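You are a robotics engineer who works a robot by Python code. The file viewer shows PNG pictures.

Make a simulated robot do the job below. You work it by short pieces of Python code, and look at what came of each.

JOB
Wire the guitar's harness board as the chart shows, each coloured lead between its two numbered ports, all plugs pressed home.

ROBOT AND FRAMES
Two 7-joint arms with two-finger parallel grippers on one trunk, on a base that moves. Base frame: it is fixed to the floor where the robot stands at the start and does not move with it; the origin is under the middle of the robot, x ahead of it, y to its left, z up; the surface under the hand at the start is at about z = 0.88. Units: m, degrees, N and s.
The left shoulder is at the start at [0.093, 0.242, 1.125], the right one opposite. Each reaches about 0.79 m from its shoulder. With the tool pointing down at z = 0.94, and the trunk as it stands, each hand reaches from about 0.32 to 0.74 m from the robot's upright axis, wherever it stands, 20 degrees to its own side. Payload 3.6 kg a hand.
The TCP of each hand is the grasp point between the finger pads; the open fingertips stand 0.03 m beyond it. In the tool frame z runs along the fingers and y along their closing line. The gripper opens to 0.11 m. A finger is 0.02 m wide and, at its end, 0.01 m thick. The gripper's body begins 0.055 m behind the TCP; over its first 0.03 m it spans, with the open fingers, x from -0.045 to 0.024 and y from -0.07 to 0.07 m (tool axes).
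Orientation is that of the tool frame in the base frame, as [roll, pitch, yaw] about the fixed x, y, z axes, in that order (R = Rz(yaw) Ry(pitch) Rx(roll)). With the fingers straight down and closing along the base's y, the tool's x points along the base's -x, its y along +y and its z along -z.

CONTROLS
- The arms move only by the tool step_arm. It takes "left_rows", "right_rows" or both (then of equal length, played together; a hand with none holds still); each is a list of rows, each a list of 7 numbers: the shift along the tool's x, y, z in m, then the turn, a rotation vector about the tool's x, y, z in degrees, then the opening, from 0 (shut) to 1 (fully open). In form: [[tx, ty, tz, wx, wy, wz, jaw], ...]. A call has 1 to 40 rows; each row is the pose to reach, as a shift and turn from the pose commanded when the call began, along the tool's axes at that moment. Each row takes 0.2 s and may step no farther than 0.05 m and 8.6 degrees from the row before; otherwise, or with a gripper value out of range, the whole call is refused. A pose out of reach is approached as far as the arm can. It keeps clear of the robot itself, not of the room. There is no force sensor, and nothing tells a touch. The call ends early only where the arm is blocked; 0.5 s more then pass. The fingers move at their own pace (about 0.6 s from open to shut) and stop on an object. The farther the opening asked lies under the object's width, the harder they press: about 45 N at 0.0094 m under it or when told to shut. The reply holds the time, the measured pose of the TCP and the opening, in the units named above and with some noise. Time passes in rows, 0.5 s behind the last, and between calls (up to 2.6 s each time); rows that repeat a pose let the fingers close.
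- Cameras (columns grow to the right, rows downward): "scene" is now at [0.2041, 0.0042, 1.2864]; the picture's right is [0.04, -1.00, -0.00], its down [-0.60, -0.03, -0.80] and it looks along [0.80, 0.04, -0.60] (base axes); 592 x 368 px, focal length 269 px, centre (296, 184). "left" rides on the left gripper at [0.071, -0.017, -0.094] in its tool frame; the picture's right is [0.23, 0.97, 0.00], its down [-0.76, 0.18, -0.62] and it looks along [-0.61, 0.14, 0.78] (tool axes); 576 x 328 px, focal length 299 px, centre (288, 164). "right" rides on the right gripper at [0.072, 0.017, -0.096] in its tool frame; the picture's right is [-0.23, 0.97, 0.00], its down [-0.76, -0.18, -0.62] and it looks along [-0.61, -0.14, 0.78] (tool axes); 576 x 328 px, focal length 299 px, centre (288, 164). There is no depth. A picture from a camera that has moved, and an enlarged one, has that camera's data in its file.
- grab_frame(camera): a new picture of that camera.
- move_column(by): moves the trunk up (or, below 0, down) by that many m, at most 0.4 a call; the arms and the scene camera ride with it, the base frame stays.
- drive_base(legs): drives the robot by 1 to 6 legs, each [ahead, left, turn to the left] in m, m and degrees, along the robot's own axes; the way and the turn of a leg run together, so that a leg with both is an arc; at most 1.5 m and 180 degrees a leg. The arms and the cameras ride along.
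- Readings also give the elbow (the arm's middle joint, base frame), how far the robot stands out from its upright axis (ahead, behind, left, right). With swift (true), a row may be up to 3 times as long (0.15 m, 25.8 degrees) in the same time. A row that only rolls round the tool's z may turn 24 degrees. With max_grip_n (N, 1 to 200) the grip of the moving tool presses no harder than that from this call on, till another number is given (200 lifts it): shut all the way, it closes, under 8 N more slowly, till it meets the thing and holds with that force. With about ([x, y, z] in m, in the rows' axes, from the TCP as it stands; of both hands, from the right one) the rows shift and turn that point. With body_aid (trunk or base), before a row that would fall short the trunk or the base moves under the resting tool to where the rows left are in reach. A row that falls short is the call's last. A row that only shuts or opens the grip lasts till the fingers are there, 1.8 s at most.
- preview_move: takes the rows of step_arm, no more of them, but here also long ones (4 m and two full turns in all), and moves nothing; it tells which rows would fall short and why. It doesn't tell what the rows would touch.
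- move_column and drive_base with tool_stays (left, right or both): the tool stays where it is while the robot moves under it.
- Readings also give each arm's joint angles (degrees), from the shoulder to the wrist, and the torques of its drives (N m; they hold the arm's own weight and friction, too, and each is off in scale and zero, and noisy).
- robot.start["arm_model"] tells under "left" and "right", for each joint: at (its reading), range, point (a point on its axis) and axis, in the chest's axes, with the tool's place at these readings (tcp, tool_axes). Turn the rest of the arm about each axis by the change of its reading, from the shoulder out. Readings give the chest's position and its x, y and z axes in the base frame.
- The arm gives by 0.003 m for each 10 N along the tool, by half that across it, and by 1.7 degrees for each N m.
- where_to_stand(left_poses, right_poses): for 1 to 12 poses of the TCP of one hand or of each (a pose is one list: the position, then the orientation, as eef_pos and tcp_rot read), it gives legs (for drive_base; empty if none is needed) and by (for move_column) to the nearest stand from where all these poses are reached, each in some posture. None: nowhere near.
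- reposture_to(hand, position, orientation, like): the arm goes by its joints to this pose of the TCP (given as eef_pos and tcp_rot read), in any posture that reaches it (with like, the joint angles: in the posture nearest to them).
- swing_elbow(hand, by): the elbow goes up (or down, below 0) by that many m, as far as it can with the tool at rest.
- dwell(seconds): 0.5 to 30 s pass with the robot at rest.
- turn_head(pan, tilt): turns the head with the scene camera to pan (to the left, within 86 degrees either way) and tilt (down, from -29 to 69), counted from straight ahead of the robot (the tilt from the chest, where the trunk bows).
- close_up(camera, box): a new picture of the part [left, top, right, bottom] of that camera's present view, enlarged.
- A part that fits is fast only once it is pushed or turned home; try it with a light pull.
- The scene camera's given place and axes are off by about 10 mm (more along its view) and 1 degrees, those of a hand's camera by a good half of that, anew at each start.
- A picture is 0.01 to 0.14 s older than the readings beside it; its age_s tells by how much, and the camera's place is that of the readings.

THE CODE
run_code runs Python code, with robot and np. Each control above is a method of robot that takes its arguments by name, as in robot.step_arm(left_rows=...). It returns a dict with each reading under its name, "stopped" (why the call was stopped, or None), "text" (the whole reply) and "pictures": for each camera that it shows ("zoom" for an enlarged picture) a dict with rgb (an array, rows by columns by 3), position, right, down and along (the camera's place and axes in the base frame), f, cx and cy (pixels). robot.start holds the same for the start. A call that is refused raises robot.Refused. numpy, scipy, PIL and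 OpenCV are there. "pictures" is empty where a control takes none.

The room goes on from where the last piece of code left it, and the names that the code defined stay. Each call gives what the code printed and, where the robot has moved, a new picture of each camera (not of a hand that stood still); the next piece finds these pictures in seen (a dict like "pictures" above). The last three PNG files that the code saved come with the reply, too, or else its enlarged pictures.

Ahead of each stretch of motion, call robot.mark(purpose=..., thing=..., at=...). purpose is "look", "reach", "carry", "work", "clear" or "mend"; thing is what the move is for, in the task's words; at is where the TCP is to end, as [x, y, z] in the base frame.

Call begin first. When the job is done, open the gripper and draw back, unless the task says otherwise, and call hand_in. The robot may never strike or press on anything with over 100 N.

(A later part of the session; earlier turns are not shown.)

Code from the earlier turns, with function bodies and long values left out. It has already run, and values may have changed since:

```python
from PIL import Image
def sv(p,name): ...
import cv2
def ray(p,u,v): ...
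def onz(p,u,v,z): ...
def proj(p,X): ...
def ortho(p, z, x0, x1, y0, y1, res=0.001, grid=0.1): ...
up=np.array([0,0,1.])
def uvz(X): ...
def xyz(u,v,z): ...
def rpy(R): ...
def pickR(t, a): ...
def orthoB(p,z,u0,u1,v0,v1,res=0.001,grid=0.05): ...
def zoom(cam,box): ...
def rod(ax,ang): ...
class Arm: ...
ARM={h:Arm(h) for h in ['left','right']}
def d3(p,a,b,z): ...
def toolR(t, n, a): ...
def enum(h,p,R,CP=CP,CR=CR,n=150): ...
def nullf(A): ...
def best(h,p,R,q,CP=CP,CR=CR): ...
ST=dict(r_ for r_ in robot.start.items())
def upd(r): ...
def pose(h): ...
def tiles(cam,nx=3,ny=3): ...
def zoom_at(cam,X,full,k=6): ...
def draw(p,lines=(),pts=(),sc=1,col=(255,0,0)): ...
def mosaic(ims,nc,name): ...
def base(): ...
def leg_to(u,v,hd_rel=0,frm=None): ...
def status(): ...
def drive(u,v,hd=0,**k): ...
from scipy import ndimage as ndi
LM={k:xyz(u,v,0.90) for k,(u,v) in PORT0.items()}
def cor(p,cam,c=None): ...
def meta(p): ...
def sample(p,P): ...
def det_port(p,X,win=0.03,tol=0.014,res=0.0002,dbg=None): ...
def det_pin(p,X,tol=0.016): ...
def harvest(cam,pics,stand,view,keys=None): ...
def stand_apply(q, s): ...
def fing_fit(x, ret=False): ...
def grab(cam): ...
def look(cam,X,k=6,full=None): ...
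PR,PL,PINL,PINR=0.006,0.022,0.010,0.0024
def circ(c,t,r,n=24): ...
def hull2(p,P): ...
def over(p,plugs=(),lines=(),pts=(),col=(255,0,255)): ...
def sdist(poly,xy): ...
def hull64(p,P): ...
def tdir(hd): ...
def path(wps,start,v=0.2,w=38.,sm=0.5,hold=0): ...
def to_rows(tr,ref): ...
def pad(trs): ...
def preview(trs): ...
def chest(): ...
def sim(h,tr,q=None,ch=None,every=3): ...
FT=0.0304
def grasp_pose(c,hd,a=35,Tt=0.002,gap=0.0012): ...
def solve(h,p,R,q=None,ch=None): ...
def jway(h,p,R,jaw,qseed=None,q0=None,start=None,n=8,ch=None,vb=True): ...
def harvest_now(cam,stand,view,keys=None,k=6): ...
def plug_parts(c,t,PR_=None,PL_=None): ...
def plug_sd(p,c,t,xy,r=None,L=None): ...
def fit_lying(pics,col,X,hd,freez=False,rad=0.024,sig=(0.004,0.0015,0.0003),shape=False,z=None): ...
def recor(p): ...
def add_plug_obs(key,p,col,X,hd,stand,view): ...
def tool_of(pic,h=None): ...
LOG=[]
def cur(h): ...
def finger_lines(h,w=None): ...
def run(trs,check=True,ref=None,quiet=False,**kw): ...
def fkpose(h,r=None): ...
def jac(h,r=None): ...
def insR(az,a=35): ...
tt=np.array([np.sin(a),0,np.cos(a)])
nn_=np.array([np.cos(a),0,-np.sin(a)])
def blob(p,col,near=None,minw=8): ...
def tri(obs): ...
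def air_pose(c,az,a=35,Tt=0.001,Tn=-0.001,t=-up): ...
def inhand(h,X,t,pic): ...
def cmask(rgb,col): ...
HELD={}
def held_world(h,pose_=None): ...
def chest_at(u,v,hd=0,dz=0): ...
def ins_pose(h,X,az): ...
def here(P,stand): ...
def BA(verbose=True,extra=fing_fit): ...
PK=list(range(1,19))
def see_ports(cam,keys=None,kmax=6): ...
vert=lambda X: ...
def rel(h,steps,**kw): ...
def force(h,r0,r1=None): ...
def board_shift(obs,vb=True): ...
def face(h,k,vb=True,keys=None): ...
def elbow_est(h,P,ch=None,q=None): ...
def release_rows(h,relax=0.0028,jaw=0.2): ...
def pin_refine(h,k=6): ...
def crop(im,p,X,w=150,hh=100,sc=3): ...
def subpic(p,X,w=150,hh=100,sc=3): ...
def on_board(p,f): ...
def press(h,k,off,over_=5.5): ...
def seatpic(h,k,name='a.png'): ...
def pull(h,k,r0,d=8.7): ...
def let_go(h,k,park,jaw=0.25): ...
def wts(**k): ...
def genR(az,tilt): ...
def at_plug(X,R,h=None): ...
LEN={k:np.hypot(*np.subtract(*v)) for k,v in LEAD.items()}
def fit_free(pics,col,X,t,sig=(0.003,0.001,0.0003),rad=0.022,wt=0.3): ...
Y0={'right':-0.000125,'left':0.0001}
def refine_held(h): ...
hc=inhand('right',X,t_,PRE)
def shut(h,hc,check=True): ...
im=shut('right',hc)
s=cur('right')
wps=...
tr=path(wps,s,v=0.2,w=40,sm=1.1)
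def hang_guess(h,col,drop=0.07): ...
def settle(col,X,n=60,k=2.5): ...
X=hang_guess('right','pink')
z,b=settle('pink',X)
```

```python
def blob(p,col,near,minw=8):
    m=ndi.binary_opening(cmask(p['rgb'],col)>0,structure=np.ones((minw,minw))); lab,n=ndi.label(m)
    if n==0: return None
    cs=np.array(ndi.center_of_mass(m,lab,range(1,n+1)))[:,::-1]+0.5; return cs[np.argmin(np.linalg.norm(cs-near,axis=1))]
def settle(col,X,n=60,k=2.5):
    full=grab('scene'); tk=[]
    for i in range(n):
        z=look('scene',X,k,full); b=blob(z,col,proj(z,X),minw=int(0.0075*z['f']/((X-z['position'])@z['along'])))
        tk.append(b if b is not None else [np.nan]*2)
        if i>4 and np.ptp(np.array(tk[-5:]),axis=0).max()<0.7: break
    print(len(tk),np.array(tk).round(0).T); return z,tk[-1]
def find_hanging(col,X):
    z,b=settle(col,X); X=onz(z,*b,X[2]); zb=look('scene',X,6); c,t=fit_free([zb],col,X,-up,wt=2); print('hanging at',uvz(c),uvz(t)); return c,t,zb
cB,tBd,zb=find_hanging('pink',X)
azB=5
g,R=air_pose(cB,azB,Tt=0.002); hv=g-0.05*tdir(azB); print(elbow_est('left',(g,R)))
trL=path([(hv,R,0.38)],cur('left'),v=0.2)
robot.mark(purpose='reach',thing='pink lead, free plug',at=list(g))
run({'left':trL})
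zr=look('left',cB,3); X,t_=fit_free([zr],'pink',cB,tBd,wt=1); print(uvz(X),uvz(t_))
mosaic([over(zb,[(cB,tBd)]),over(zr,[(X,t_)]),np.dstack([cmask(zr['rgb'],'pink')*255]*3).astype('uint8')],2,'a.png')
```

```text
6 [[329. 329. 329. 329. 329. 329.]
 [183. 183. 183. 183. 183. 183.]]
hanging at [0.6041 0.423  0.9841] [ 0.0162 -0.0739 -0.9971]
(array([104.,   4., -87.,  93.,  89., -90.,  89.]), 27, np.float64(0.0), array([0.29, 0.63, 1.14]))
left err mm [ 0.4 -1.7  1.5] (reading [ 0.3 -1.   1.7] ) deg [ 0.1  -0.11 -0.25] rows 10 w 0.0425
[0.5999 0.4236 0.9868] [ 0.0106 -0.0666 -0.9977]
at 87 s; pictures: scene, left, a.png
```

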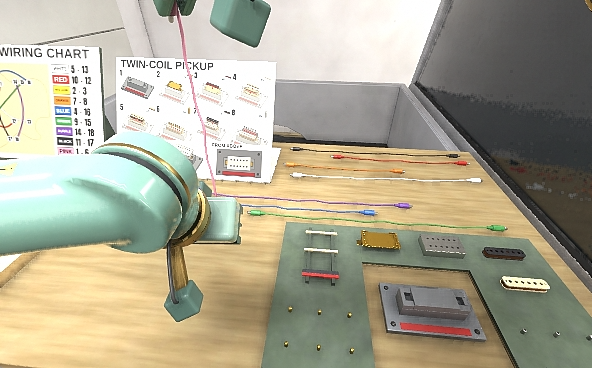

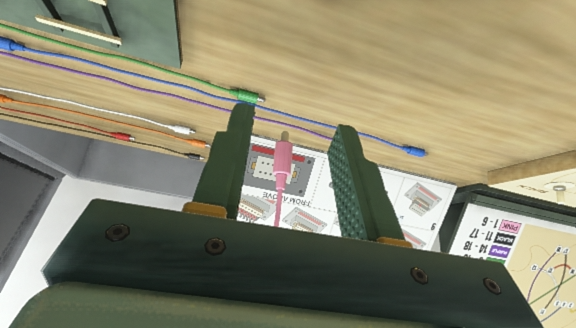

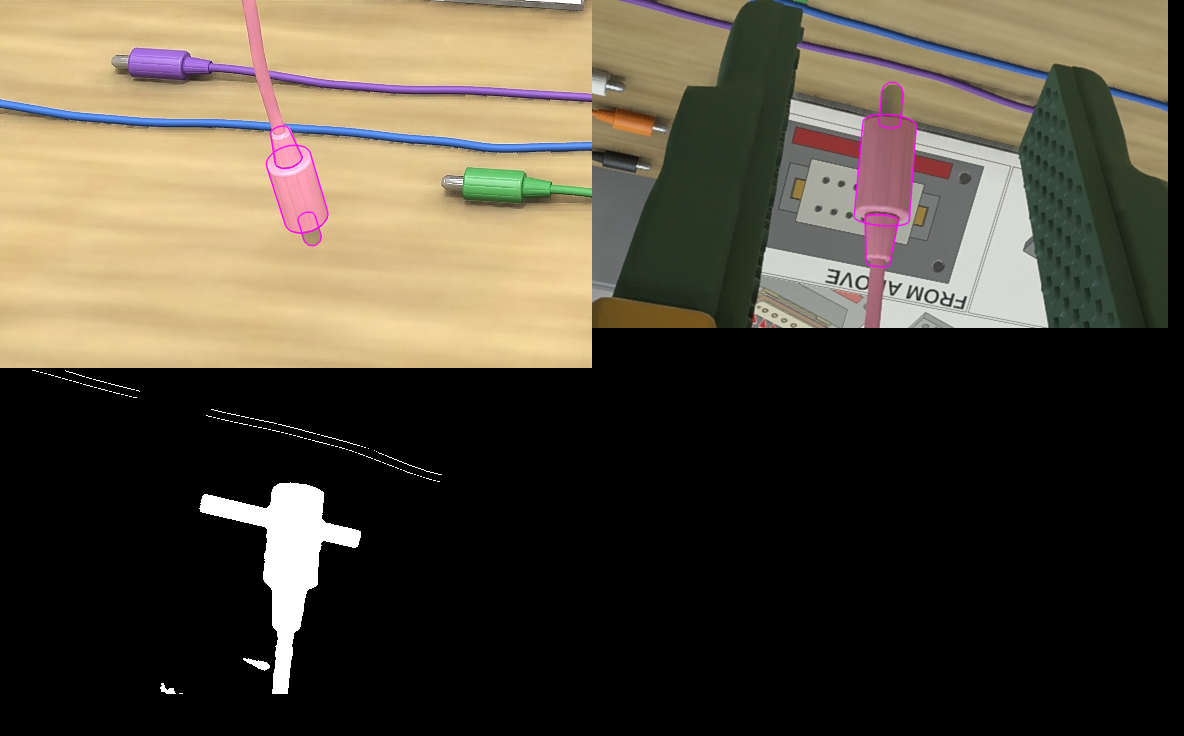

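```python
hsv=cv2.cvtColor(np.asarray(zr['rgb']).astype('uint8'),cv2.COLOR_RGB2HSV); print(hsv[160,275:320:6],hsv[143,225],hsv[168,345])
def cmask(rgb,col):
    hsv=cv2.cvtColor(cv2.GaussianBlur(np.asarray(rgb).astype('uint8'),(3,3),0),cv2.COLOR_RGB2HSV).astype(int); H,S,V=hsv[...,0],hsv[...,1],hsv[...,2]
    m={'yellow':(H>=19)&(H<=36)&(S>150)&(V>45),'orange':(H>=6)&(H<=24)&(S>170)&(V>45),'red':((H<6)|(H>171))&(S>130)&(V>35),'blue':(H>=98)&(H<=120)&(S>110)&(V>30),
       'green':(H>=48)&(H<=76)&(S>125)&(V>30),'purple':(H>=124)&(H<=155)&(S>70),'pink':(((H>=155)&(H<=177))|(((H>177)|(H<6))&(S<115)))&(S>25)&(S<150)&(V>60),'white':(S<45)&(V>110),'black':(V<70)&(S<90)}[col]
    return ndi.binary_fill_holes(ndi.binary_closing(m,iterations=2)).astype('float32')
X,t_=fit_free([zr,zb],'pink',X,t_,wt=1); print(uvz(X),uvz(t_)); cB,tBd=X,t_
g,R=air_pose(cB,azB,Tt=0.002,Tn=0.0)
run({'left':path([(g,R,0.27)],cur('left'),v=0.1)})
PRE=look('left',cB,3.2); X,t_=fit_free([PRE],'pink',cB,tBd,wt=1); hc=inhand('left',X,t_,PRE); print(uvz(X))
mosaic([over(PRE,[(X,t_)],finger_lines('left')),np.dstack([cmask(PRE['rgb'],'pink')*255]*3).astype('uint8')],2,'a.png')
```

```text
[[174  93 164]
 [174  92 166]
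 [173  92 158]
 [173  93 154]
 [174  97 152]
 [175  94 155]
 [176  96 146]
 [177  94 147]] [  0 164 143] [  0 163 144]
[0.6065 0.4247 0.9841] [-0.0191 -0.0858 -0.9961]
left err mm [ 1.2  0.8 -0.7] (reading [ 0.7 -0.6  1.3] ) deg [-0.04  0.25  0.35] rows 6 w 0.0298
left plug centre from fingertip t,n,y mm [-2.2  1.4  0.8] a 34.5 side -3.6
[0.6061 0.4262 0.9835]
at 89 s; pictures: scene, left, a.png
```

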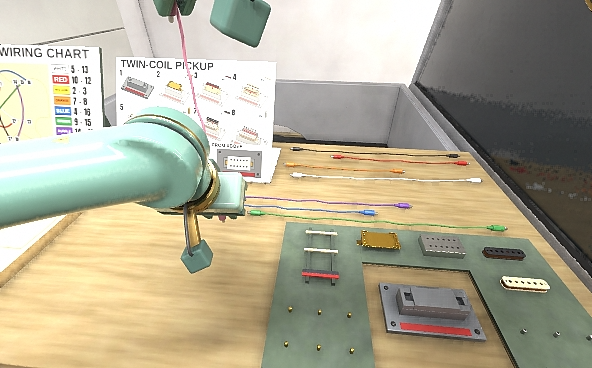

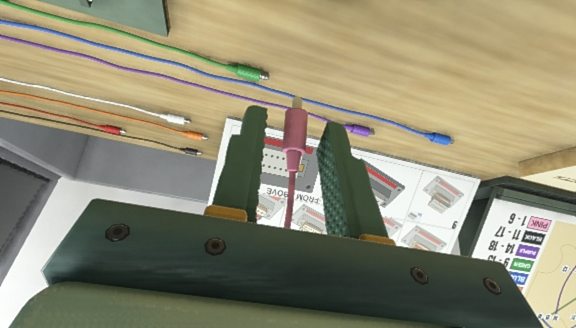

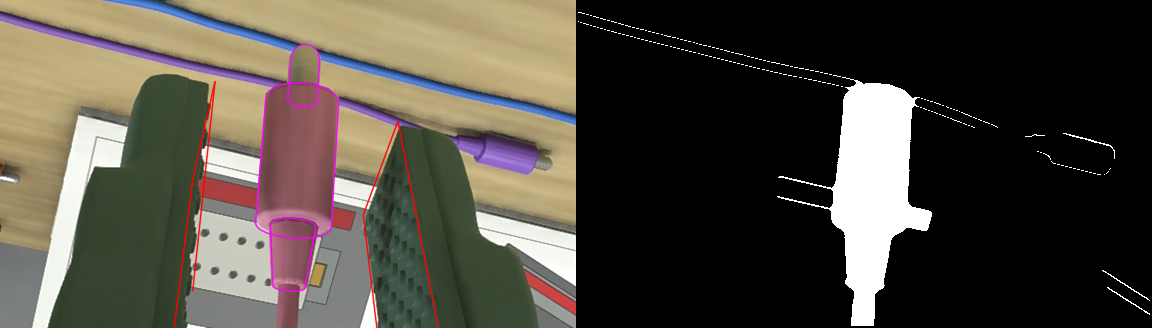

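```python
im=shut('left',hc); 
sh,d,s_,z=refine_held('right'); c,t=held_world('right',tool_of(z)); mosaic([im,over(z,[(c,t)])],2,'a.png')
def box_pts(x,y,z,st=0.012):
    g=[np.linspace(a,b,max(2,int((b-a)/st)+1)) for a,b in(x,y,z)]; P=np.stack(np.meshgrid(*g,indexing='ij'),-1).reshape(-1,3)
    return P[((np.isclose(P,P.min(0)))|(np.isclose(P,P.max(0)))).any(1)]
def ball(c,r,n=120):
    v=np.random.default_rng(1).normal(size=(n,3)); return c+r*v/np.linalg.norm(v,axis=1)[:,None]
def hand_pts(h):
    s=-1 if h=='left' else 1; cam=np.array([0.081,-0.0195,-0.102]) if h=='left' else np.array([0.075,0.016,-0.089])
    return np.vstack([box_pts((-0.01,0.01),(-0.028,0.028),(-0.055,0.03)),box_pts((-0.045,0.024),(-0.07,0.07),(-0.085,-0.055)),box_pts((-0.04,0.04),(-0.055,0.055),(-0.13,-0.085)),
        ball(cam+0.017*np.array([0.61,0.14*s,-0.78]),0.026,60),ball(np.array([0,0,-0.19]),0.065)])
HP={h:hand_pts(h) for h in ARM}
from scipy.spatial import cKDTree
def gap(trs):
    trs=dict(trs)
    for h in ARM:
        if h not in trs: trs[h]=[cur(h)]
    trs,n=pad(trs); return np.array([cKDTree(HP['left']@a[1].T+a[0]).query(HP['right']@b[1].T+b[0])[0].min() for a,b in zip(trs['left'],trs['right'])]).round(2)
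SB=(0.03,1.01,17); ch=chest_at(*SB)
PLw=ins_pose('left',LM[1]+0.11*up,0); PRw=ins_pose('right',xyz(0.59,1.07,1.02),48)
for h,P in [('left',PLw),('right',PRw),('left',ins_pose('left',LM[1],0)),('right',ins_pose('right',LM[6],20)),('left',(xyz(0.56,1.29,1.15),insR(0)))]: print(h,elbow_est(h,P,ch))
a_,b_=here(PLw,SB),here(PRw,SB); print(uvz(a_[0]),uvz(b_[0]))
sr=cur('right'); trs={'left':path([(*a_,0.)],cur('left'),v=0.16),'right':path([(*b_,0.)],sr,v=0.13)}
print(gap(trs),preview(trs))
```

```text
left pin sideways 0.42 mm, width 5.15; mid-plane asks -3.0 mm farther
w 0.0098
right pin sideways 0.27 mm, width 5.15; mid-plane asks 2.6 mm farther
left (array([103.,  22., -79.,  86.,  92., -93.,  75.]), 45, np.float64(0.0), array([0.31, 1.44, 1.14]))
right (array([ 129.,   43., -107.,  117., -115.,   67., -150.]), 22, np.float64(0.0), array([0.46, 0.69, 1.24]))
left (array([ 90.,  22., -81.,  87.,  77., -84.,  74.]), 45, np.float64(0.0), array([0.31, 1.44, 1.07]))
right (array([ 116.,   -5., -112.,   92., -137.,   84., -102.]), 18, np.float64(0.0), array([0.46, 0.95, 1.19]))
left (array([ 114.,   32.,  -74.,   98.,  111., -107.,   82.]), 46, np.float64(0.0), array([0.27, 1.48, 1.2 ]))
[0.5868 0.6234 1.0437] [0.5942 0.4162 1.0531]
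[0.05 0.05 0.03 0.04 0.04 0.06 0.07 0.08 0.09 0.09 0.09 0.09] every row is in reach
at 90 s; pictures: scene, left, a.png
```

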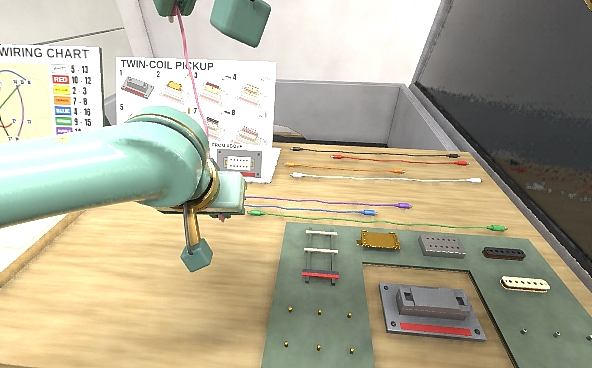

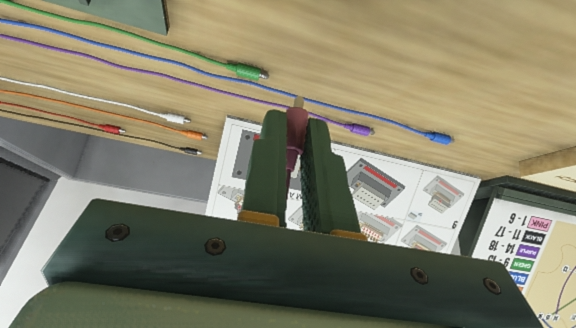

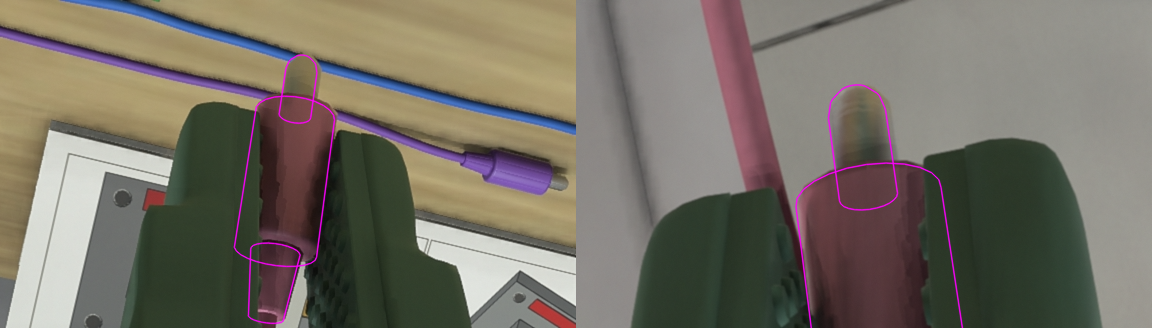

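```python
trs['right']=[sr]*3+path([(*b_,0.)],sr,v=0.16); print(gap(trs))
robot.mark(purpose='carry',thing='pink lead',at=list(ins_pose('left',LM[1],0)[0]))
if run(trs):
    drive(*SB); upd(robot.turn_head(pan=-2,tilt=40)); status()
```

```text
[0.05 0.06 0.06 0.06 0.06 0.07 0.08 0.09 0.09 0.09 0.09 0.09 0.09]
left err mm [-1.8 -1.1 -0.2] (reading [-0.8 -0.5 -0.3] ) deg [-0.06 -0.26 -0.27] rows 13 w 0.0098
right err mm [ 0.4  0.8 -0.5] (reading [0.4 1.  1.1] ) deg [0.05 0.13 0.09] rows 13 w 0.0103
t 99.4 base uv [0.0379 1.0086] hd 16.6 out [0.672, 0.276, 0.398, 0.502] chest [0.1094 1.0313 1.132 ] pitch 11.6
  left [0.6393 1.2512 1.0435] z [ 0.58 -0.   -0.82] w 0.0098 q [112.1, 22.6, -92.2, 86.5, 96.1, -81.8, 75.3] elbow [0.31 1.44 1.18]
  right [0.5822 1.0535 1.0543] z [ 0.39  0.42 -0.82] w 0.0103 q [121.4, 43.8, -97.7, 117.2, -120.8, 75.2, -153.4] elbow [0.47 0.69 1.21]
at 99 s; pictures: scene, right, left
```

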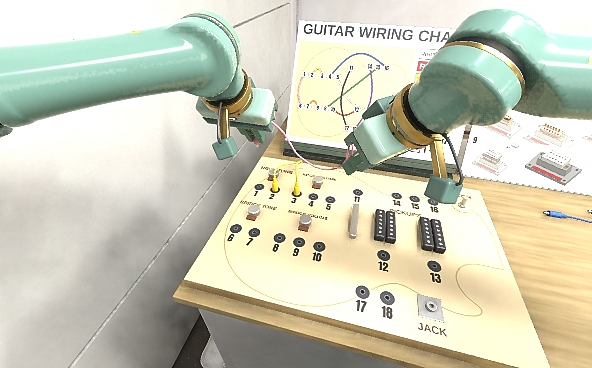

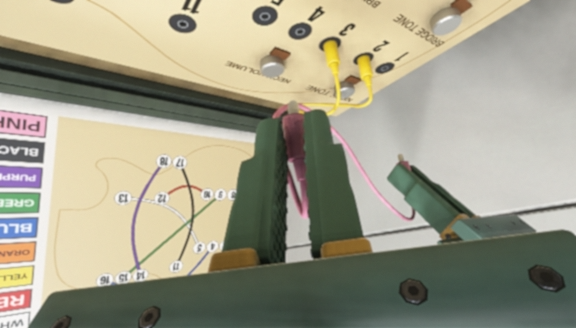

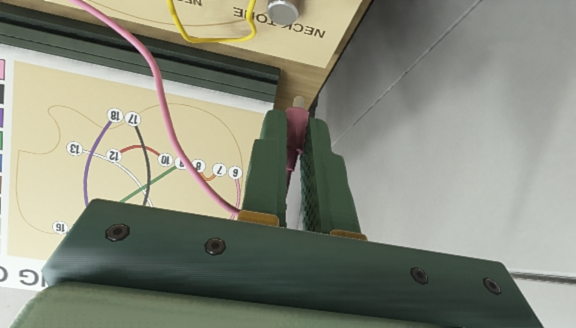

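```python
PINR=0.0025; SP_=PL/2+PINL-PINR
def pin_find(p,c,t,rng=0.003,Lvis=0.005):
    X=c+t*SP_; s=p['f']/((X-p['position'])@p['along']); c0=proj(p,X); e=proj(p,X+t*0.001)-c0; fl=np.linalg.norm(e)/(0.001*s); e/=np.linalg.norm(e); n=np.array([-e[1],e[0]])
    r=PINR*s*np.sqrt(1+0*s); L=np.linspace(0,Lvis*s*fl,14); an=np.linspace(-np.pi/2,np.pi/2,24)
    N=np.vstack([np.tile(n,(14,1)),np.tile(-n,(14,1)),np.outer(np.cos(an),e)+np.outer(np.sin(an),n)])
    rr=np.hypot(*(proj(p,X+PINR*np.cross(t,X-p['position'])/np.linalg.norm(np.cross(t,X-p['position'])))-c0))
    P=c0+N*rr-np.outer(np.r_[L,L,np.zeros(24)],e)
    im=cv2.GaussianBlur(np.asarray(p['rgb']).astype('float32'),(0,0),max(0.8,s*0.00012)); gx=cv2.Sobel(im,cv2.CV_32F,1,0); gy=cv2.Sobel(im,cv2.CV_32F,0,1)
    def score(D):
        Q=(P[None]+D[:,None]-0.5).astype('float32'); a=cv2.remap(gx,Q[...,0],Q[...,1],cv2.INTER_LINEAR); b=cv2.remap(gy,Q[...,0],Q[...,1],cv2.INTER_LINEAR)
        gn=np.linalg.norm(a*N[None,:,0:1]+b*N[None,:,1:2],axis=-1); gt=np.linalg.norm(-a*N[None,:,1:2]+b*N[None,:,0:1],axis=-1); v=np.sqrt(np.maximum(gn-gt,0))
        return (v[:,:14].mean(1)*v[:,14:28].mean(1)*v[:,28:].mean(1))**(1/3)
    g=np.linspace(-rng*s,rng*s,61); D=np.stack(np.meshgrid(g,g),-1).reshape(-1,2); d=D[np.argmax(score(D))]
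    g=np.linspace(-1,1,15)*(g[1]-g[0]); D=d+np.stack(np.meshgrid(g,g),-1).reshape(-1,2); d=D[np.argmax(score(D))]
    return c0+d,P+d
def mark_pts(p,P):
    im=np.ascontiguousarray(np.asarray(p['rgb']).astype('uint8'))
    for x in P: cv2.circle(im,tuple(int(round(a*16)) for a in x-0.5),16,(255,0,0),-1,cv2.LINE_AA,4)
    return im
FREE=[k for k in PK if k not in(2,3)]
def aim(h,k,others=('scene',),rng=0.003,use=None):
    """pin against port k, from the hand's own camera and others; all pictures are tied to the board by its free ports"""
    ob=see_ports(h,FREE); f=board_shift(ob); z0=on_board(ob[0][1],f); pt=tool_of(ob[0][1]); c,t=held_world(h,pt)
    z=look(h,c+t*0.016,6); px,P=pin_find(z,c,t,0.0012); ims=[mark_pts(z,P)]; zb=on_board(z,f); rays={h:(zb,px)}
    dc=zb['position']-z['position']; Rm=np.stack([zb[a] for a in('right','down','along')],1)@np.stack([z[a] for a in('right','down','along')],1).T
    cb=zb['position']+Rm@(c-z['position']); X0=cb+t*SP_; o,d=ray(zb,*px); X1=o+d*((X0-o)@d)
    print('own camera: face',(uvz(X1-t*(SP_-PL/2)-LM[k])*1e3).round(2),'pin off the model by',(uvz(X1-X0)*1e3).round(2))
    out={'own':X1}
    for cam in others:
        ob2=see_ports(cam,FREE)
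        if not ob2: print(cam,'sees no port'); continue
        f2=board_shift(ob2,False); z2=on_board(look(cam,f2(X1),6),f2); sc=int(np.clip(round(12/(z2['f']/((X1-z2['position'])@z2['along'])/1e3)),1,4))
        sp=subpic(z2,X1,576//sc,328//sc,sc); px2,P2=pin_find(sp,X1-t*SP_,t,rng); ims.append(mark_pts(sp,P2))
        o2,d2=ray(sp,*px2); nrm=np.cross(d,d2); s_=np.cross(o2-o,d2)@nrm/(nrm@nrm); X=o+d*s_; out[cam]=X
        print(cam,': face',(uvz(X-t*(SP_-PL/2)-LM[k])*1e3).round(2),'farther by %.2f, miss %.2f mm, angle %.0f'%((X-X1)@d*1e3,(o2-o)@nrm/np.linalg.norm(nrm)*1e3,np.degrees(np.arccos(d@d2))))
    c,t=held_world(h); ims.append(over(look(h,c+t*0.012,2.5),[(c,t)],vert(f(LM[k])))); mosaic(ims,2,'a.png')
    global AIM; AIM=dict(h=h,out=out,X0=X0,R=Rm@pt[1],t=t,k=k)
    return {a:uvz(X-t*(SP_-PL/2)-LM[k])*1e3 for a,X in out.items()}
def adopt(w):
    """take a weighted pin place as the held plug's; gives the face's offset from the port"""
    X=sum(AIM['out'][a]*b for a,b in w.items())/sum(w.values()); h=AIM['h']; HELD[h]=(HELD[h][0]+AIM['R'].T@(X-AIM['X0']),HELD[h][1]); d=HELD[h][0]-[0,0,FT]
    print('held t,n,y',(np.array([d@tt,d@nn_,d[1]])*1e3).round(2)); return uvz(X-AIM['t']*(SP_-PL/2)-LM[AIM['k']])*1e3
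def hover(h,k,az,via=(),v=0.15,thing='lead'):
    robot.mark(purpose='carry',thing='%s, plug into port %d'%(thing,k),at=list(ins_pose(h,LM[k],az)[0]))
    trs={h:path([(*P,0.) for P in via]+[(*ins_pose(h,LM[k]+0.0195*up,az),0.,min(v,0.12))],cur(h),v=v)}; g_=gap(trs); print('gap',g_.min())
    return run(trs)
hover('left',1,0,thing='pink lead'); o=aim('left',1,('right','scene'))
```

```text
gap 0.09
left err mm [ 0.1 -1.2 -0. ] (reading [ 1.1 -0.7  0.2] ) deg [ 0.04 -0.29  0.01] rows 7 w 0.0098
ports [1, 4] shift [-0.23 -0.23 -0.03] [ 0.05 -0.02 -0.04] rms 0.41
own camera: face [ 0.36 -0.69 19.4 ] pin off the model by [-0.14  0.29 -0.17]
right : face [-0.49 -0.83 19.88] farther by -0.99, miss -2.53 mm, angle 45
scene : face [-1.95 -1.06 20.7 ] farther by -2.68, miss 0.05 mm, angle 16
at 101 s; pictures: scene, left, a.png
```

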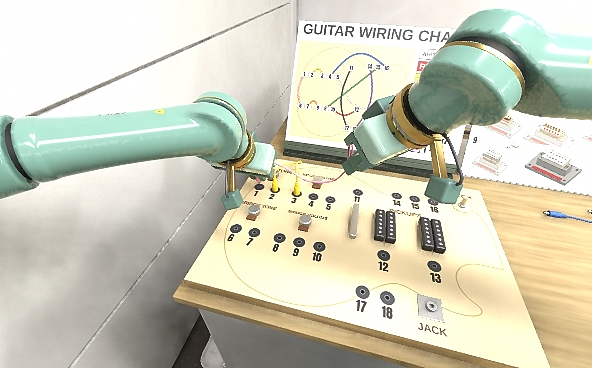

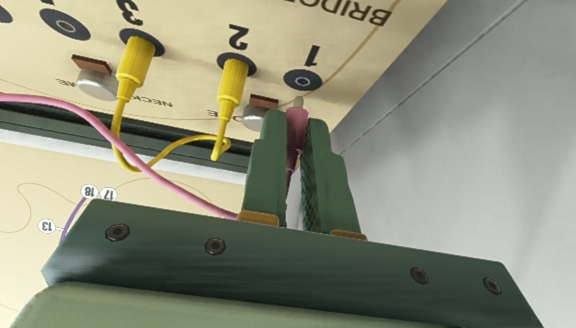

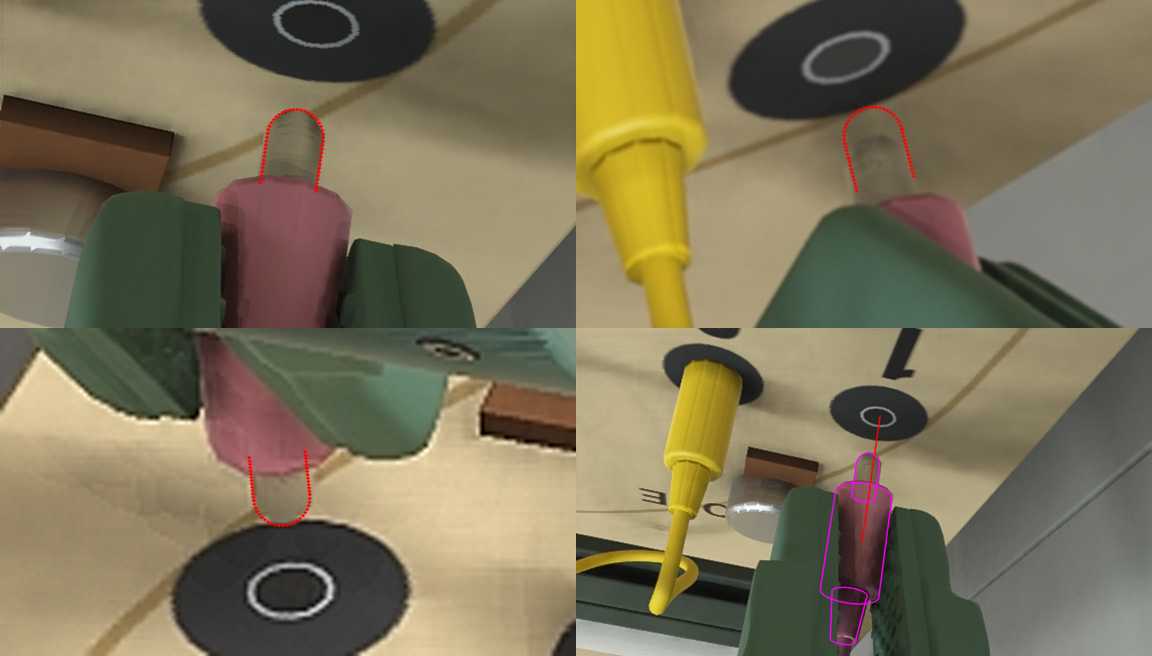

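```python
def pin_find(p,c,t,rng=0.003,Lvis=0.005,line=None):
    X=c+t*SP_; s=p['f']/((X-p['position'])@p['along']); c0=proj(p,X); e=proj(p,X+t*0.001)-c0; fl=np.linalg.norm(e)/(0.001*s); e/=np.linalg.norm(e); n=np.array([-e[1],e[0]])
    L=np.linspace(0,Lvis*s*fl,14); an=np.linspace(-np.pi/2,np.pi/2,24)
    N=np.vstack([np.tile(n,(14,1)),np.tile(-n,(14,1)),np.outer(np.cos(an),e)+np.outer(np.sin(an),n)])
    vd=(X-p['position'])/np.linalg.norm(X-p['position']); a1=np.cross(t,vd); a1/=np.linalg.norm(a1); a2=np.cross(vd,a1); a2*=np.sign(a2@t)
    P3=np.vstack([X+PINR*a1-np.outer(np.linspace(0,Lvis,14),t),X-PINR*a1-np.outer(np.linspace(0,Lvis,14),t),X+PINR*(np.outer(np.cos(an),a2)+np.outer(np.sin(an),a1))])
    if (proj(p,X+0.001*a1)-c0)@n<0: N=N-2*np.outer(N@n,n)
    P=proj(p,P3)
    im=cv2.GaussianBlur(np.asarray(p['rgb']).astype('float32'),(0,0),max(0.8,s*0.00012)); gx=cv2.Sobel(im,cv2.CV_32F,1,0); gy=cv2.Sobel(im,cv2.CV_32F,0,1)
    def score(D):
        Q=(P[None]+D[:,None]-0.5).astype('float32'); a=cv2.remap(gx,Q[...,0],Q[...,1],cv2.INTER_LINEAR); b=cv2.remap(gy,Q[...,0],Q[...,1],cv2.INTER_LINEAR)
        gn=np.linalg.norm(a*N[None,:,0:1]+b*N[None,:,1:2],axis=-1); gt=np.linalg.norm(-a*N[None,:,1:2]+b*N[None,:,0:1],axis=-1); v=np.sqrt(np.clip(gn-gt,0,40))
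        return (v[:,:14].mean(1)*v[:,14:28].mean(1)*v[:,28:].mean(1))**(1/3)
    if line is None:
        g=np.linspace(-rng*s,rng*s,61); D=np.stack(np.meshgrid(g,g),-1).reshape(-1,2)
    else:
        ep=proj(p,X+line*0.001)-c0; en=np.array([-ep[1],ep[0]])/np.linalg.norm(ep)*s*0.001
        A,B=np.meshgrid(np.linspace(-5,5,101),np.linspace(-0.5,0.5,11)); D=A.reshape(-1,1)*ep+B.reshape(-1,1)*en
    d=D[np.argmax(score(D))]
    return c0+d,P+d
def aim(h,k,others=('scene',)):
    ob=see_ports(h,FREE); f=board_shift(ob); pt=tool_of(ob[0][1]); c,t=held_world(h,pt)
    z=look(h,c+t*0.016,6); px,P=pin_find(z,c,t,0.0012); ims=[mark_pts(z,P)]; zb=on_board(z,f)
    Rm=np.stack([zb[a] for a in('right','down','along')],1)@np.stack([z[a] for a in('right','down','along')],1).T
    cb=zb['position']+Rm@(c-z['position']); X0=cb+t*SP_; o,d=ray(zb,*px); X1=o+d*((X0-o)@d); R=Rm@pt[1]
    ymid=(Y0[h]-(HELD[h][0][1]+(X1-X0)@R[:,1]))/(d@R[:,1])
    print('own camera: face',(uvz(X1-t*(SP_-PL/2)-LM[k])*1e3).round(2),'pin off the model by',(uvz(X1-X0)*1e3).round(2),'mid-plane: farther by %.2f'%(ymid*1e3))
    out={'own':X1,'mid':X1+d*ymid}
    for cam in others:
        ob2=see_ports(cam,FREE)
        if not ob2: print(cam,'sees no port'); continue
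        f2=board_shift(ob2,False); z2=on_board(look(cam,f2(X1),6),f2); sc=int(np.clip(round(12/(z2['f']/((X1-z2['position'])@z2['along'])/1e3)),1,4))
        sp=subpic(z2,X1,576//sc,328//sc,sc); px2,P2=pin_find(sp,X1-t*SP_,t,line=d); ims.append(mark_pts(sp,P2))
        o2,d2=ray(sp,*px2); nrm=np.cross(d,d2); s_=np.cross(o2-o,d2)@nrm/(nrm@nrm); X=o+d*s_; out[cam]=X
        print(cam,': face',(uvz(X-t*(SP_-PL/2)-LM[k])*1e3).round(2),'farther by %.2f, miss %.2f mm, angle %.0f'%((X-X1)@d*1e3,(o2-o)@nrm/np.linalg.norm(nrm)*1e3,np.degrees(np.arccos(d@d2))),'ports',[a[0] for a in ob2])
    c,t=held_world(h); ims.append(over(look(h,c+t*0.012,2.5),[(c,t)],vert(f(LM[k])))); mosaic(ims,2,'a.png')
    global AIM; AIM=dict(h=h,out=out,X0=X0,R=R,t=t,k=k)
    return {a:uvz(X-t*(SP_-PL/2)-LM[k])*1e3 for a,X in out.items()}
o=aim('left',1,('right','scene'))
```

```text
ports [1, 4] shift [-0.23 -0.22 -0.03] [ 0.05 -0.01 -0.04] rms 0.41
own camera: face [ 0.4  -0.75 19.44] pin off the model by [-0.11  0.23 -0.14] mid-plane: farther by -1.64
right : face [-1.13 -1.   20.29] farther by -1.76, miss -0.19 mm, angle 45 ports [4, 5, 11]
scene : face [-2.27 -1.18 20.93] farther by -3.08, miss -0.10 mm, angle 17 ports [4, 5, 6, 7, 8, 9, 10, 11, 12, 13, 14, 15, 17, 18]
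at 101 s; pictures: a.png
```

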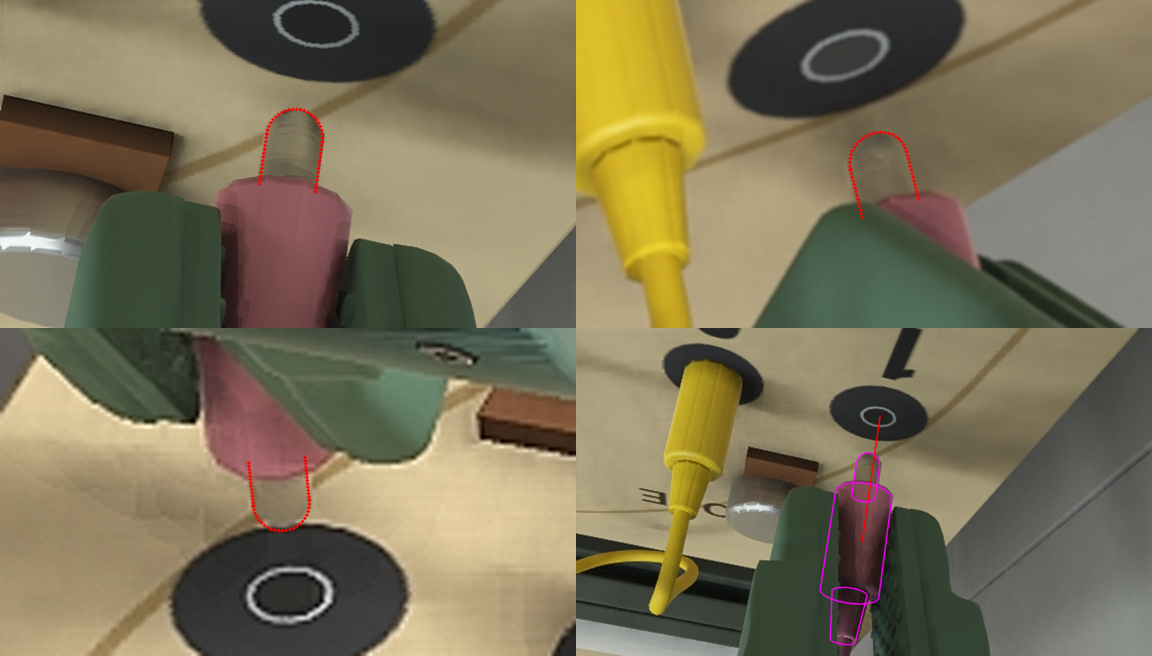

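```python
def face(h,k,vb=True,keys=None):
    ob=see_ports(h,[a for a in FREE if a!=k])
    if not ob: print('no ports seen'); c,t=held_world(h); return uvz(c+t*PL/2-LM[k])*1e3
    f=board_shift(ob,vb); c,t=held_world(h,tool_of(ob[0][1])); return uvz(c+t*PL/2-f(LM[k]))*1e3
def press(h,k,off,over_=6.0):
    robot.mark(purpose='work',thing='plug into port %d, press home'%k,at=list(cur(h)[0]-xyz(*(np.array(off)/1e3))))
    du,dv=-off[0]/1e3,-off[1]/1e3; H=off[2]-0.3; r0=LOG[-1]
    zs=[(0.7,H-16),(1,H-13),(1,H-10.5),(1,H-7.5),(1,H-4),(1,H-0.5),(1,H+over_*0.6),(1,H+over_)]
    rel(h,[((du*s,dv*s,-z/1e3),None) for s,z in zs]); fc=face(h,k,False)
    print('pressed: face',fc.round(2),'force',force(h,r0),'w',ST[h+'_width']); return r0,fc
off=adopt({'right':2,'mid':1,'scene':1}); print(off)
r0,fc=press('left',1,off); seatpic('left',1)
```

```text
held t,n,y [-3.11  3.32  0.04]
[-1.3869 -1.0389 20.4333]
pressed: face [-0.02 -0.65  0.87] force [  1.9   0.3 -16.3] w 0.0098
at 103 s; pictures: scene, left, a.png
```

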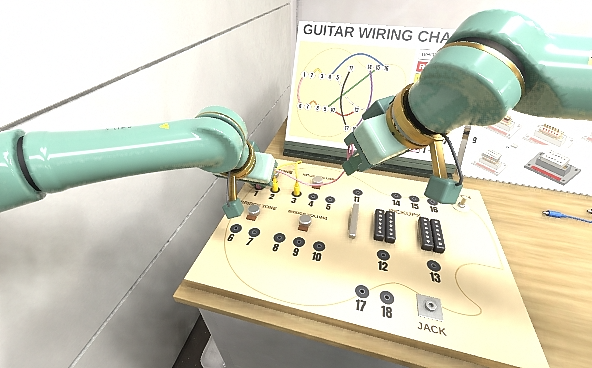

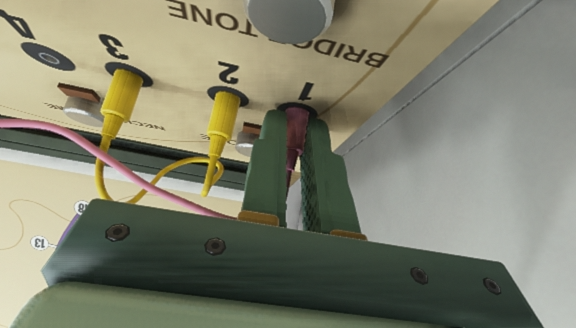

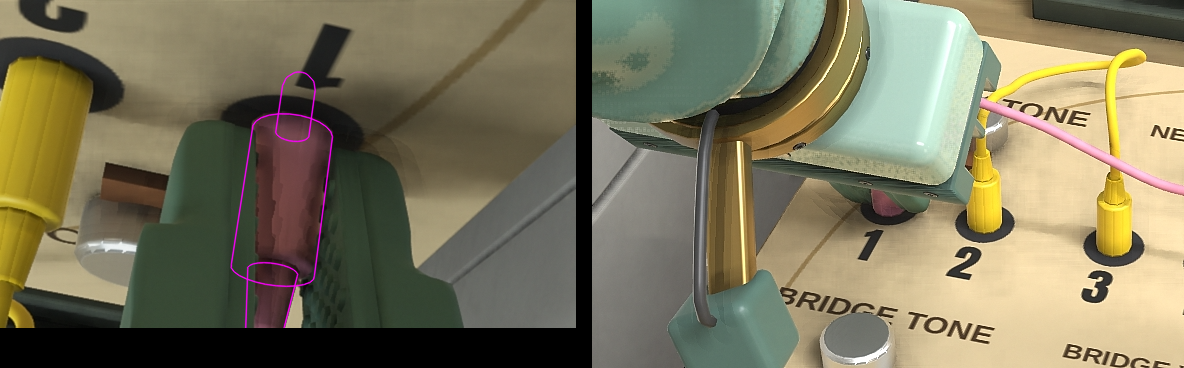

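```python
fc2=pull('left',1,r0,9.2); seatpic('left',1)
park=(xyz(0.60,1.30,1.16),insR(0,40)); print(elbow_est('left',park),gap({'left':[park],'right':[ins_pose('right',LM[6]+0.02*up,18)]}))
if fc2[2]-fc[2]<0.8:
    FREE.remove(1); let_go('left',1,park,0.3); status()
```

```text
pulled: face [-0.49 -0.42  0.79] force [1.4 1.5 4.7]
(array([ 112.,   31.,  -72.,   93.,  104., -102.,   76.]), 51, np.float64(0.0), array([0.28, 1.48, 1.19])) [0.03]
left err mm [ 0.4 -0.3 -1.4] (reading [-0.1  0.5 -1.9] ) deg [-0.18  0.3   0.21] rows 10 w 0.0323
t 107.3 base uv [0.0379 1.0087] hd 16.6 out [0.653, 0.276, 0.45, 0.502] chest [0.109  1.0323 1.1321] pitch 11.6
  left [0.5999 1.3005 1.1581] z [ 0.64  0.   -0.77] w 0.0323 q [122.6, 32.4, -86.8, 92.6, 106.7, -89.9, 73.2] elbow [0.26 1.48 1.23]
  right [0.5822 1.0531 1.0548] z [ 0.39  0.42 -0.82] w 0.0103 q [121.4, 43.8, -97.7, 117.2, -120.8, 75.2, -153.4] elbow [0.47 0.69 1.21]
at 107 s; pictures: scene, left, a.png
```

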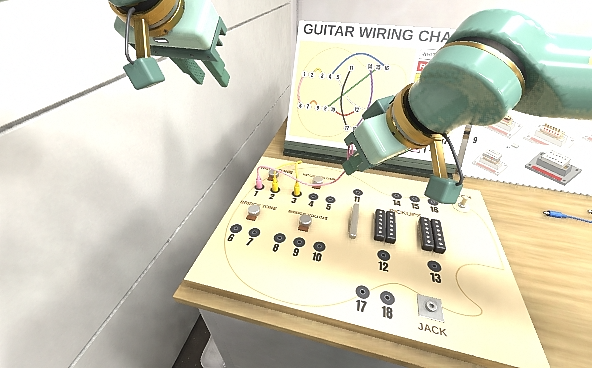

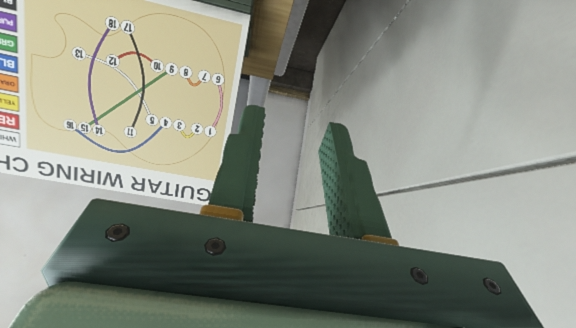

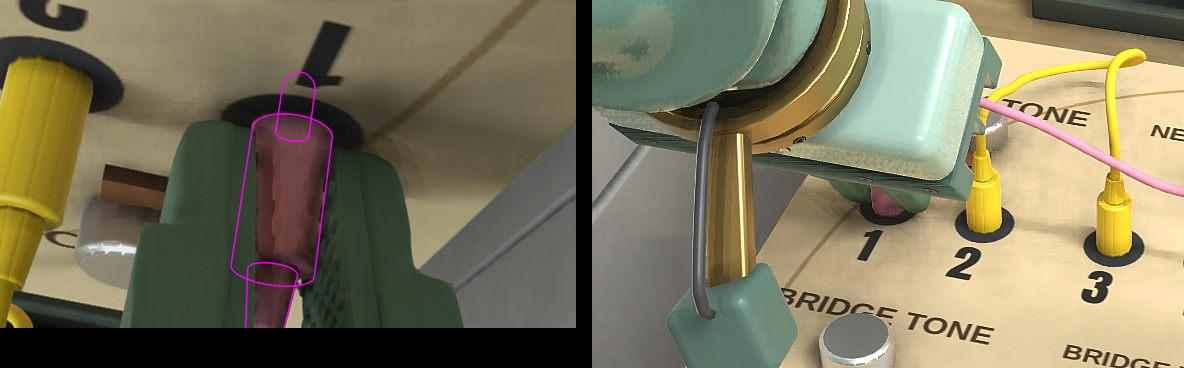

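```python
hover('right',6,20,via=[ins_pose('right',xyz(0.56,1.215,0.955),27)],thing='pink lead'); o=aim('right',6,('scene',))
```

```text
gap 0.03
right err mm [ 0.7  0.6 -2.1] (reading [ 1.   0.  -1.4] ) deg [-0.06  0.07 -0.01] rows 11 w 0.0103
ports [4, 5, 6, 7, 8, 11] shift [ 0.36 -1.16 -0.66] [0.13 0.08 0.09] rms 0.47
own camera: face [ 0.38  1.82 18.25] pin off the model by [-0.09  0.28 -0.05] mid-plane: farther by 2.90
scene : face [-3.01  1.01 20.08] farther by -3.94, miss 0.39 mm, angle 25 ports [4, 5, 7, 8, 9, 10, 11, 12, 13, 14, 15, 16, 17, 18]
at 110 s; pictures: scene, right, a.png
```

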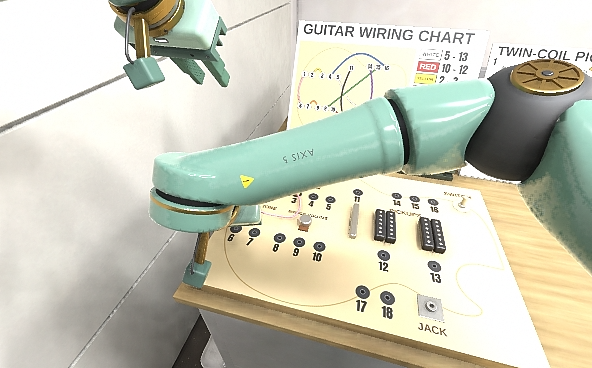

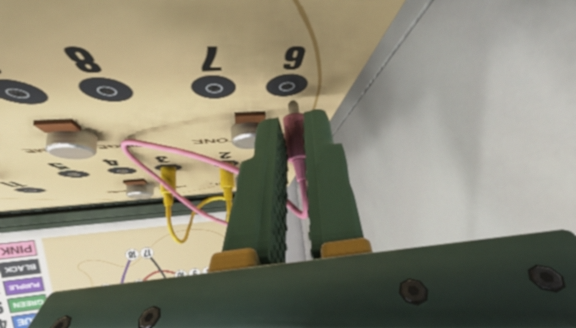

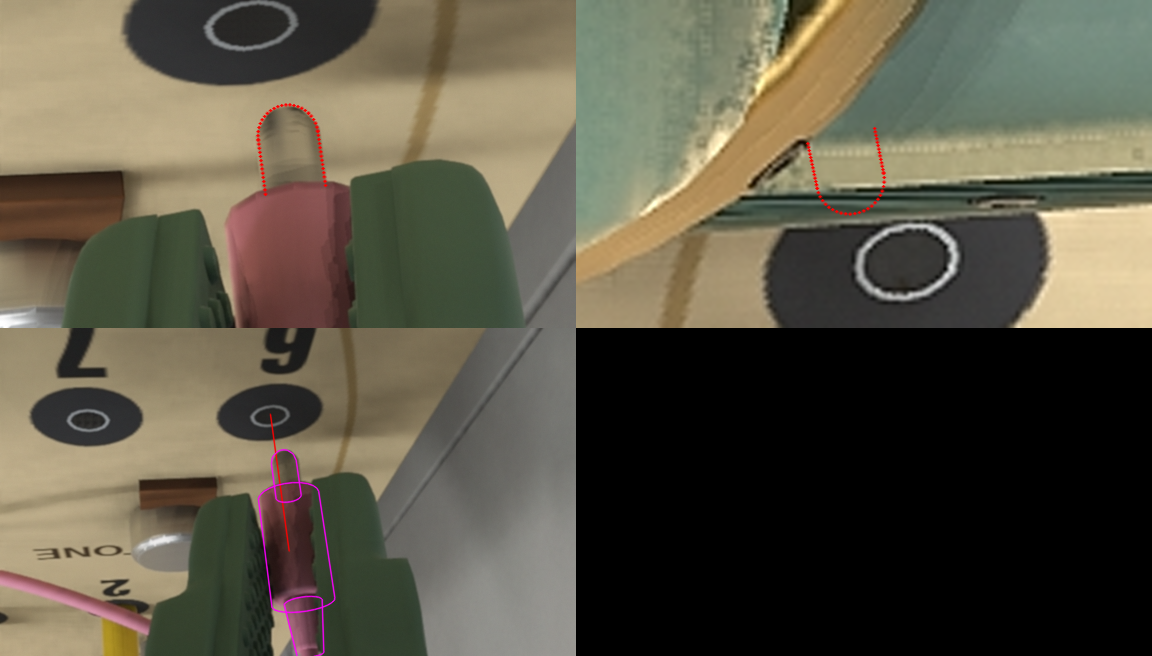

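```python
def lead_in(h,k,off,depth=4.0):
    robot.mark(purpose='work',thing='plug into port %d, press home'%k,at=list(cur(h)[0]-xyz(*(np.array(off)/1e3))))
    du,dv=-off[0]/1e3,-off[1]/1e3; H=off[2]-10; r0=LOG[-1]
    rel(h,[((du*s,dv*s,-z/1e3),None) for s,z in [(0.7,H*0.3),(1,H-3),(1,H-0.5),(1,H+depth/2),(1,H+depth)]]); fc=face(h,k,False)
    print('led in: face',fc.round(2),'(aim z %.1f)'%(10-depth),'force',force(h,r0)); return r0,fc
def press_on(h,k,r0,left_mm=6.0,over_=6.0):
    H=left_mm-0.3; rel(h,[((0,0,-z/1e3),None) for z in (H*0.5,H,H+over_*0.6,H+over_)]); fc=face(h,k,False)
    print('pressed: face',fc.round(2),'force',force(h,r0),'w',ST[h+'_width']); return fc
off=adopt({'mid':4,'own':1}); print(off)
r0,fc=lead_in('right',6,off)
c,t=held_world('right'); z=look('right',c+t*0.014,6); Image.fromarray(np.hstack([over(z,[(c,t)]),z['rgb']])).save('a.png')
```

```text
held t,n,y [-1.7  -5.66 -0.07]
[ 2.3828  2.2893 17.1778]
led in: face [-0.35 -0.12  7.84] (aim z 6.0) force [-1.8 -0.7 -2. ]
at 111 s; pictures: scene, right, a.png
```

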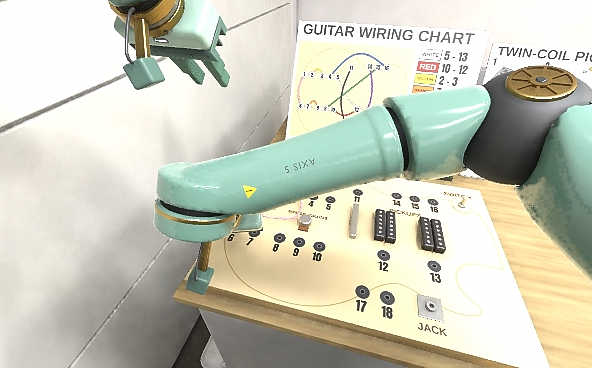

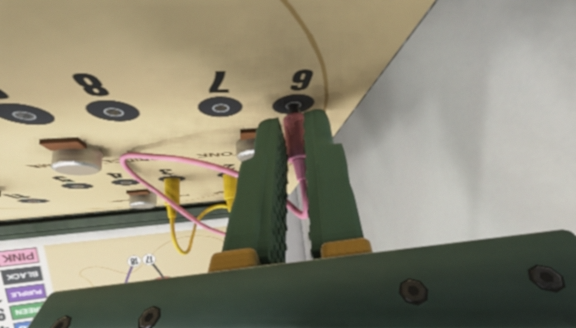

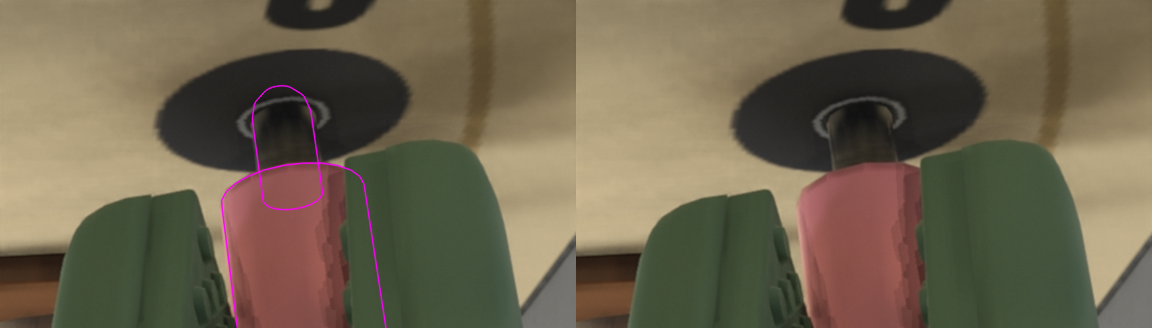

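```python
fc=press_on('right',6,r0,7.0); seatpic('right',6,'b.png')
if fc[2]<1.6:
    fc2=pull('right',6,r0,9.0); seatpic('right',6)
```

```text
pressed: face [ 0.1  -0.14  0.13] force [ -3.4   0.9 -13.9] w 0.0103
pulled: face [-0.17 -0.08  0.18] force [-2.6 -2.2  4.6]
at 113 s; pictures: scene, right, b.png, a.png
```

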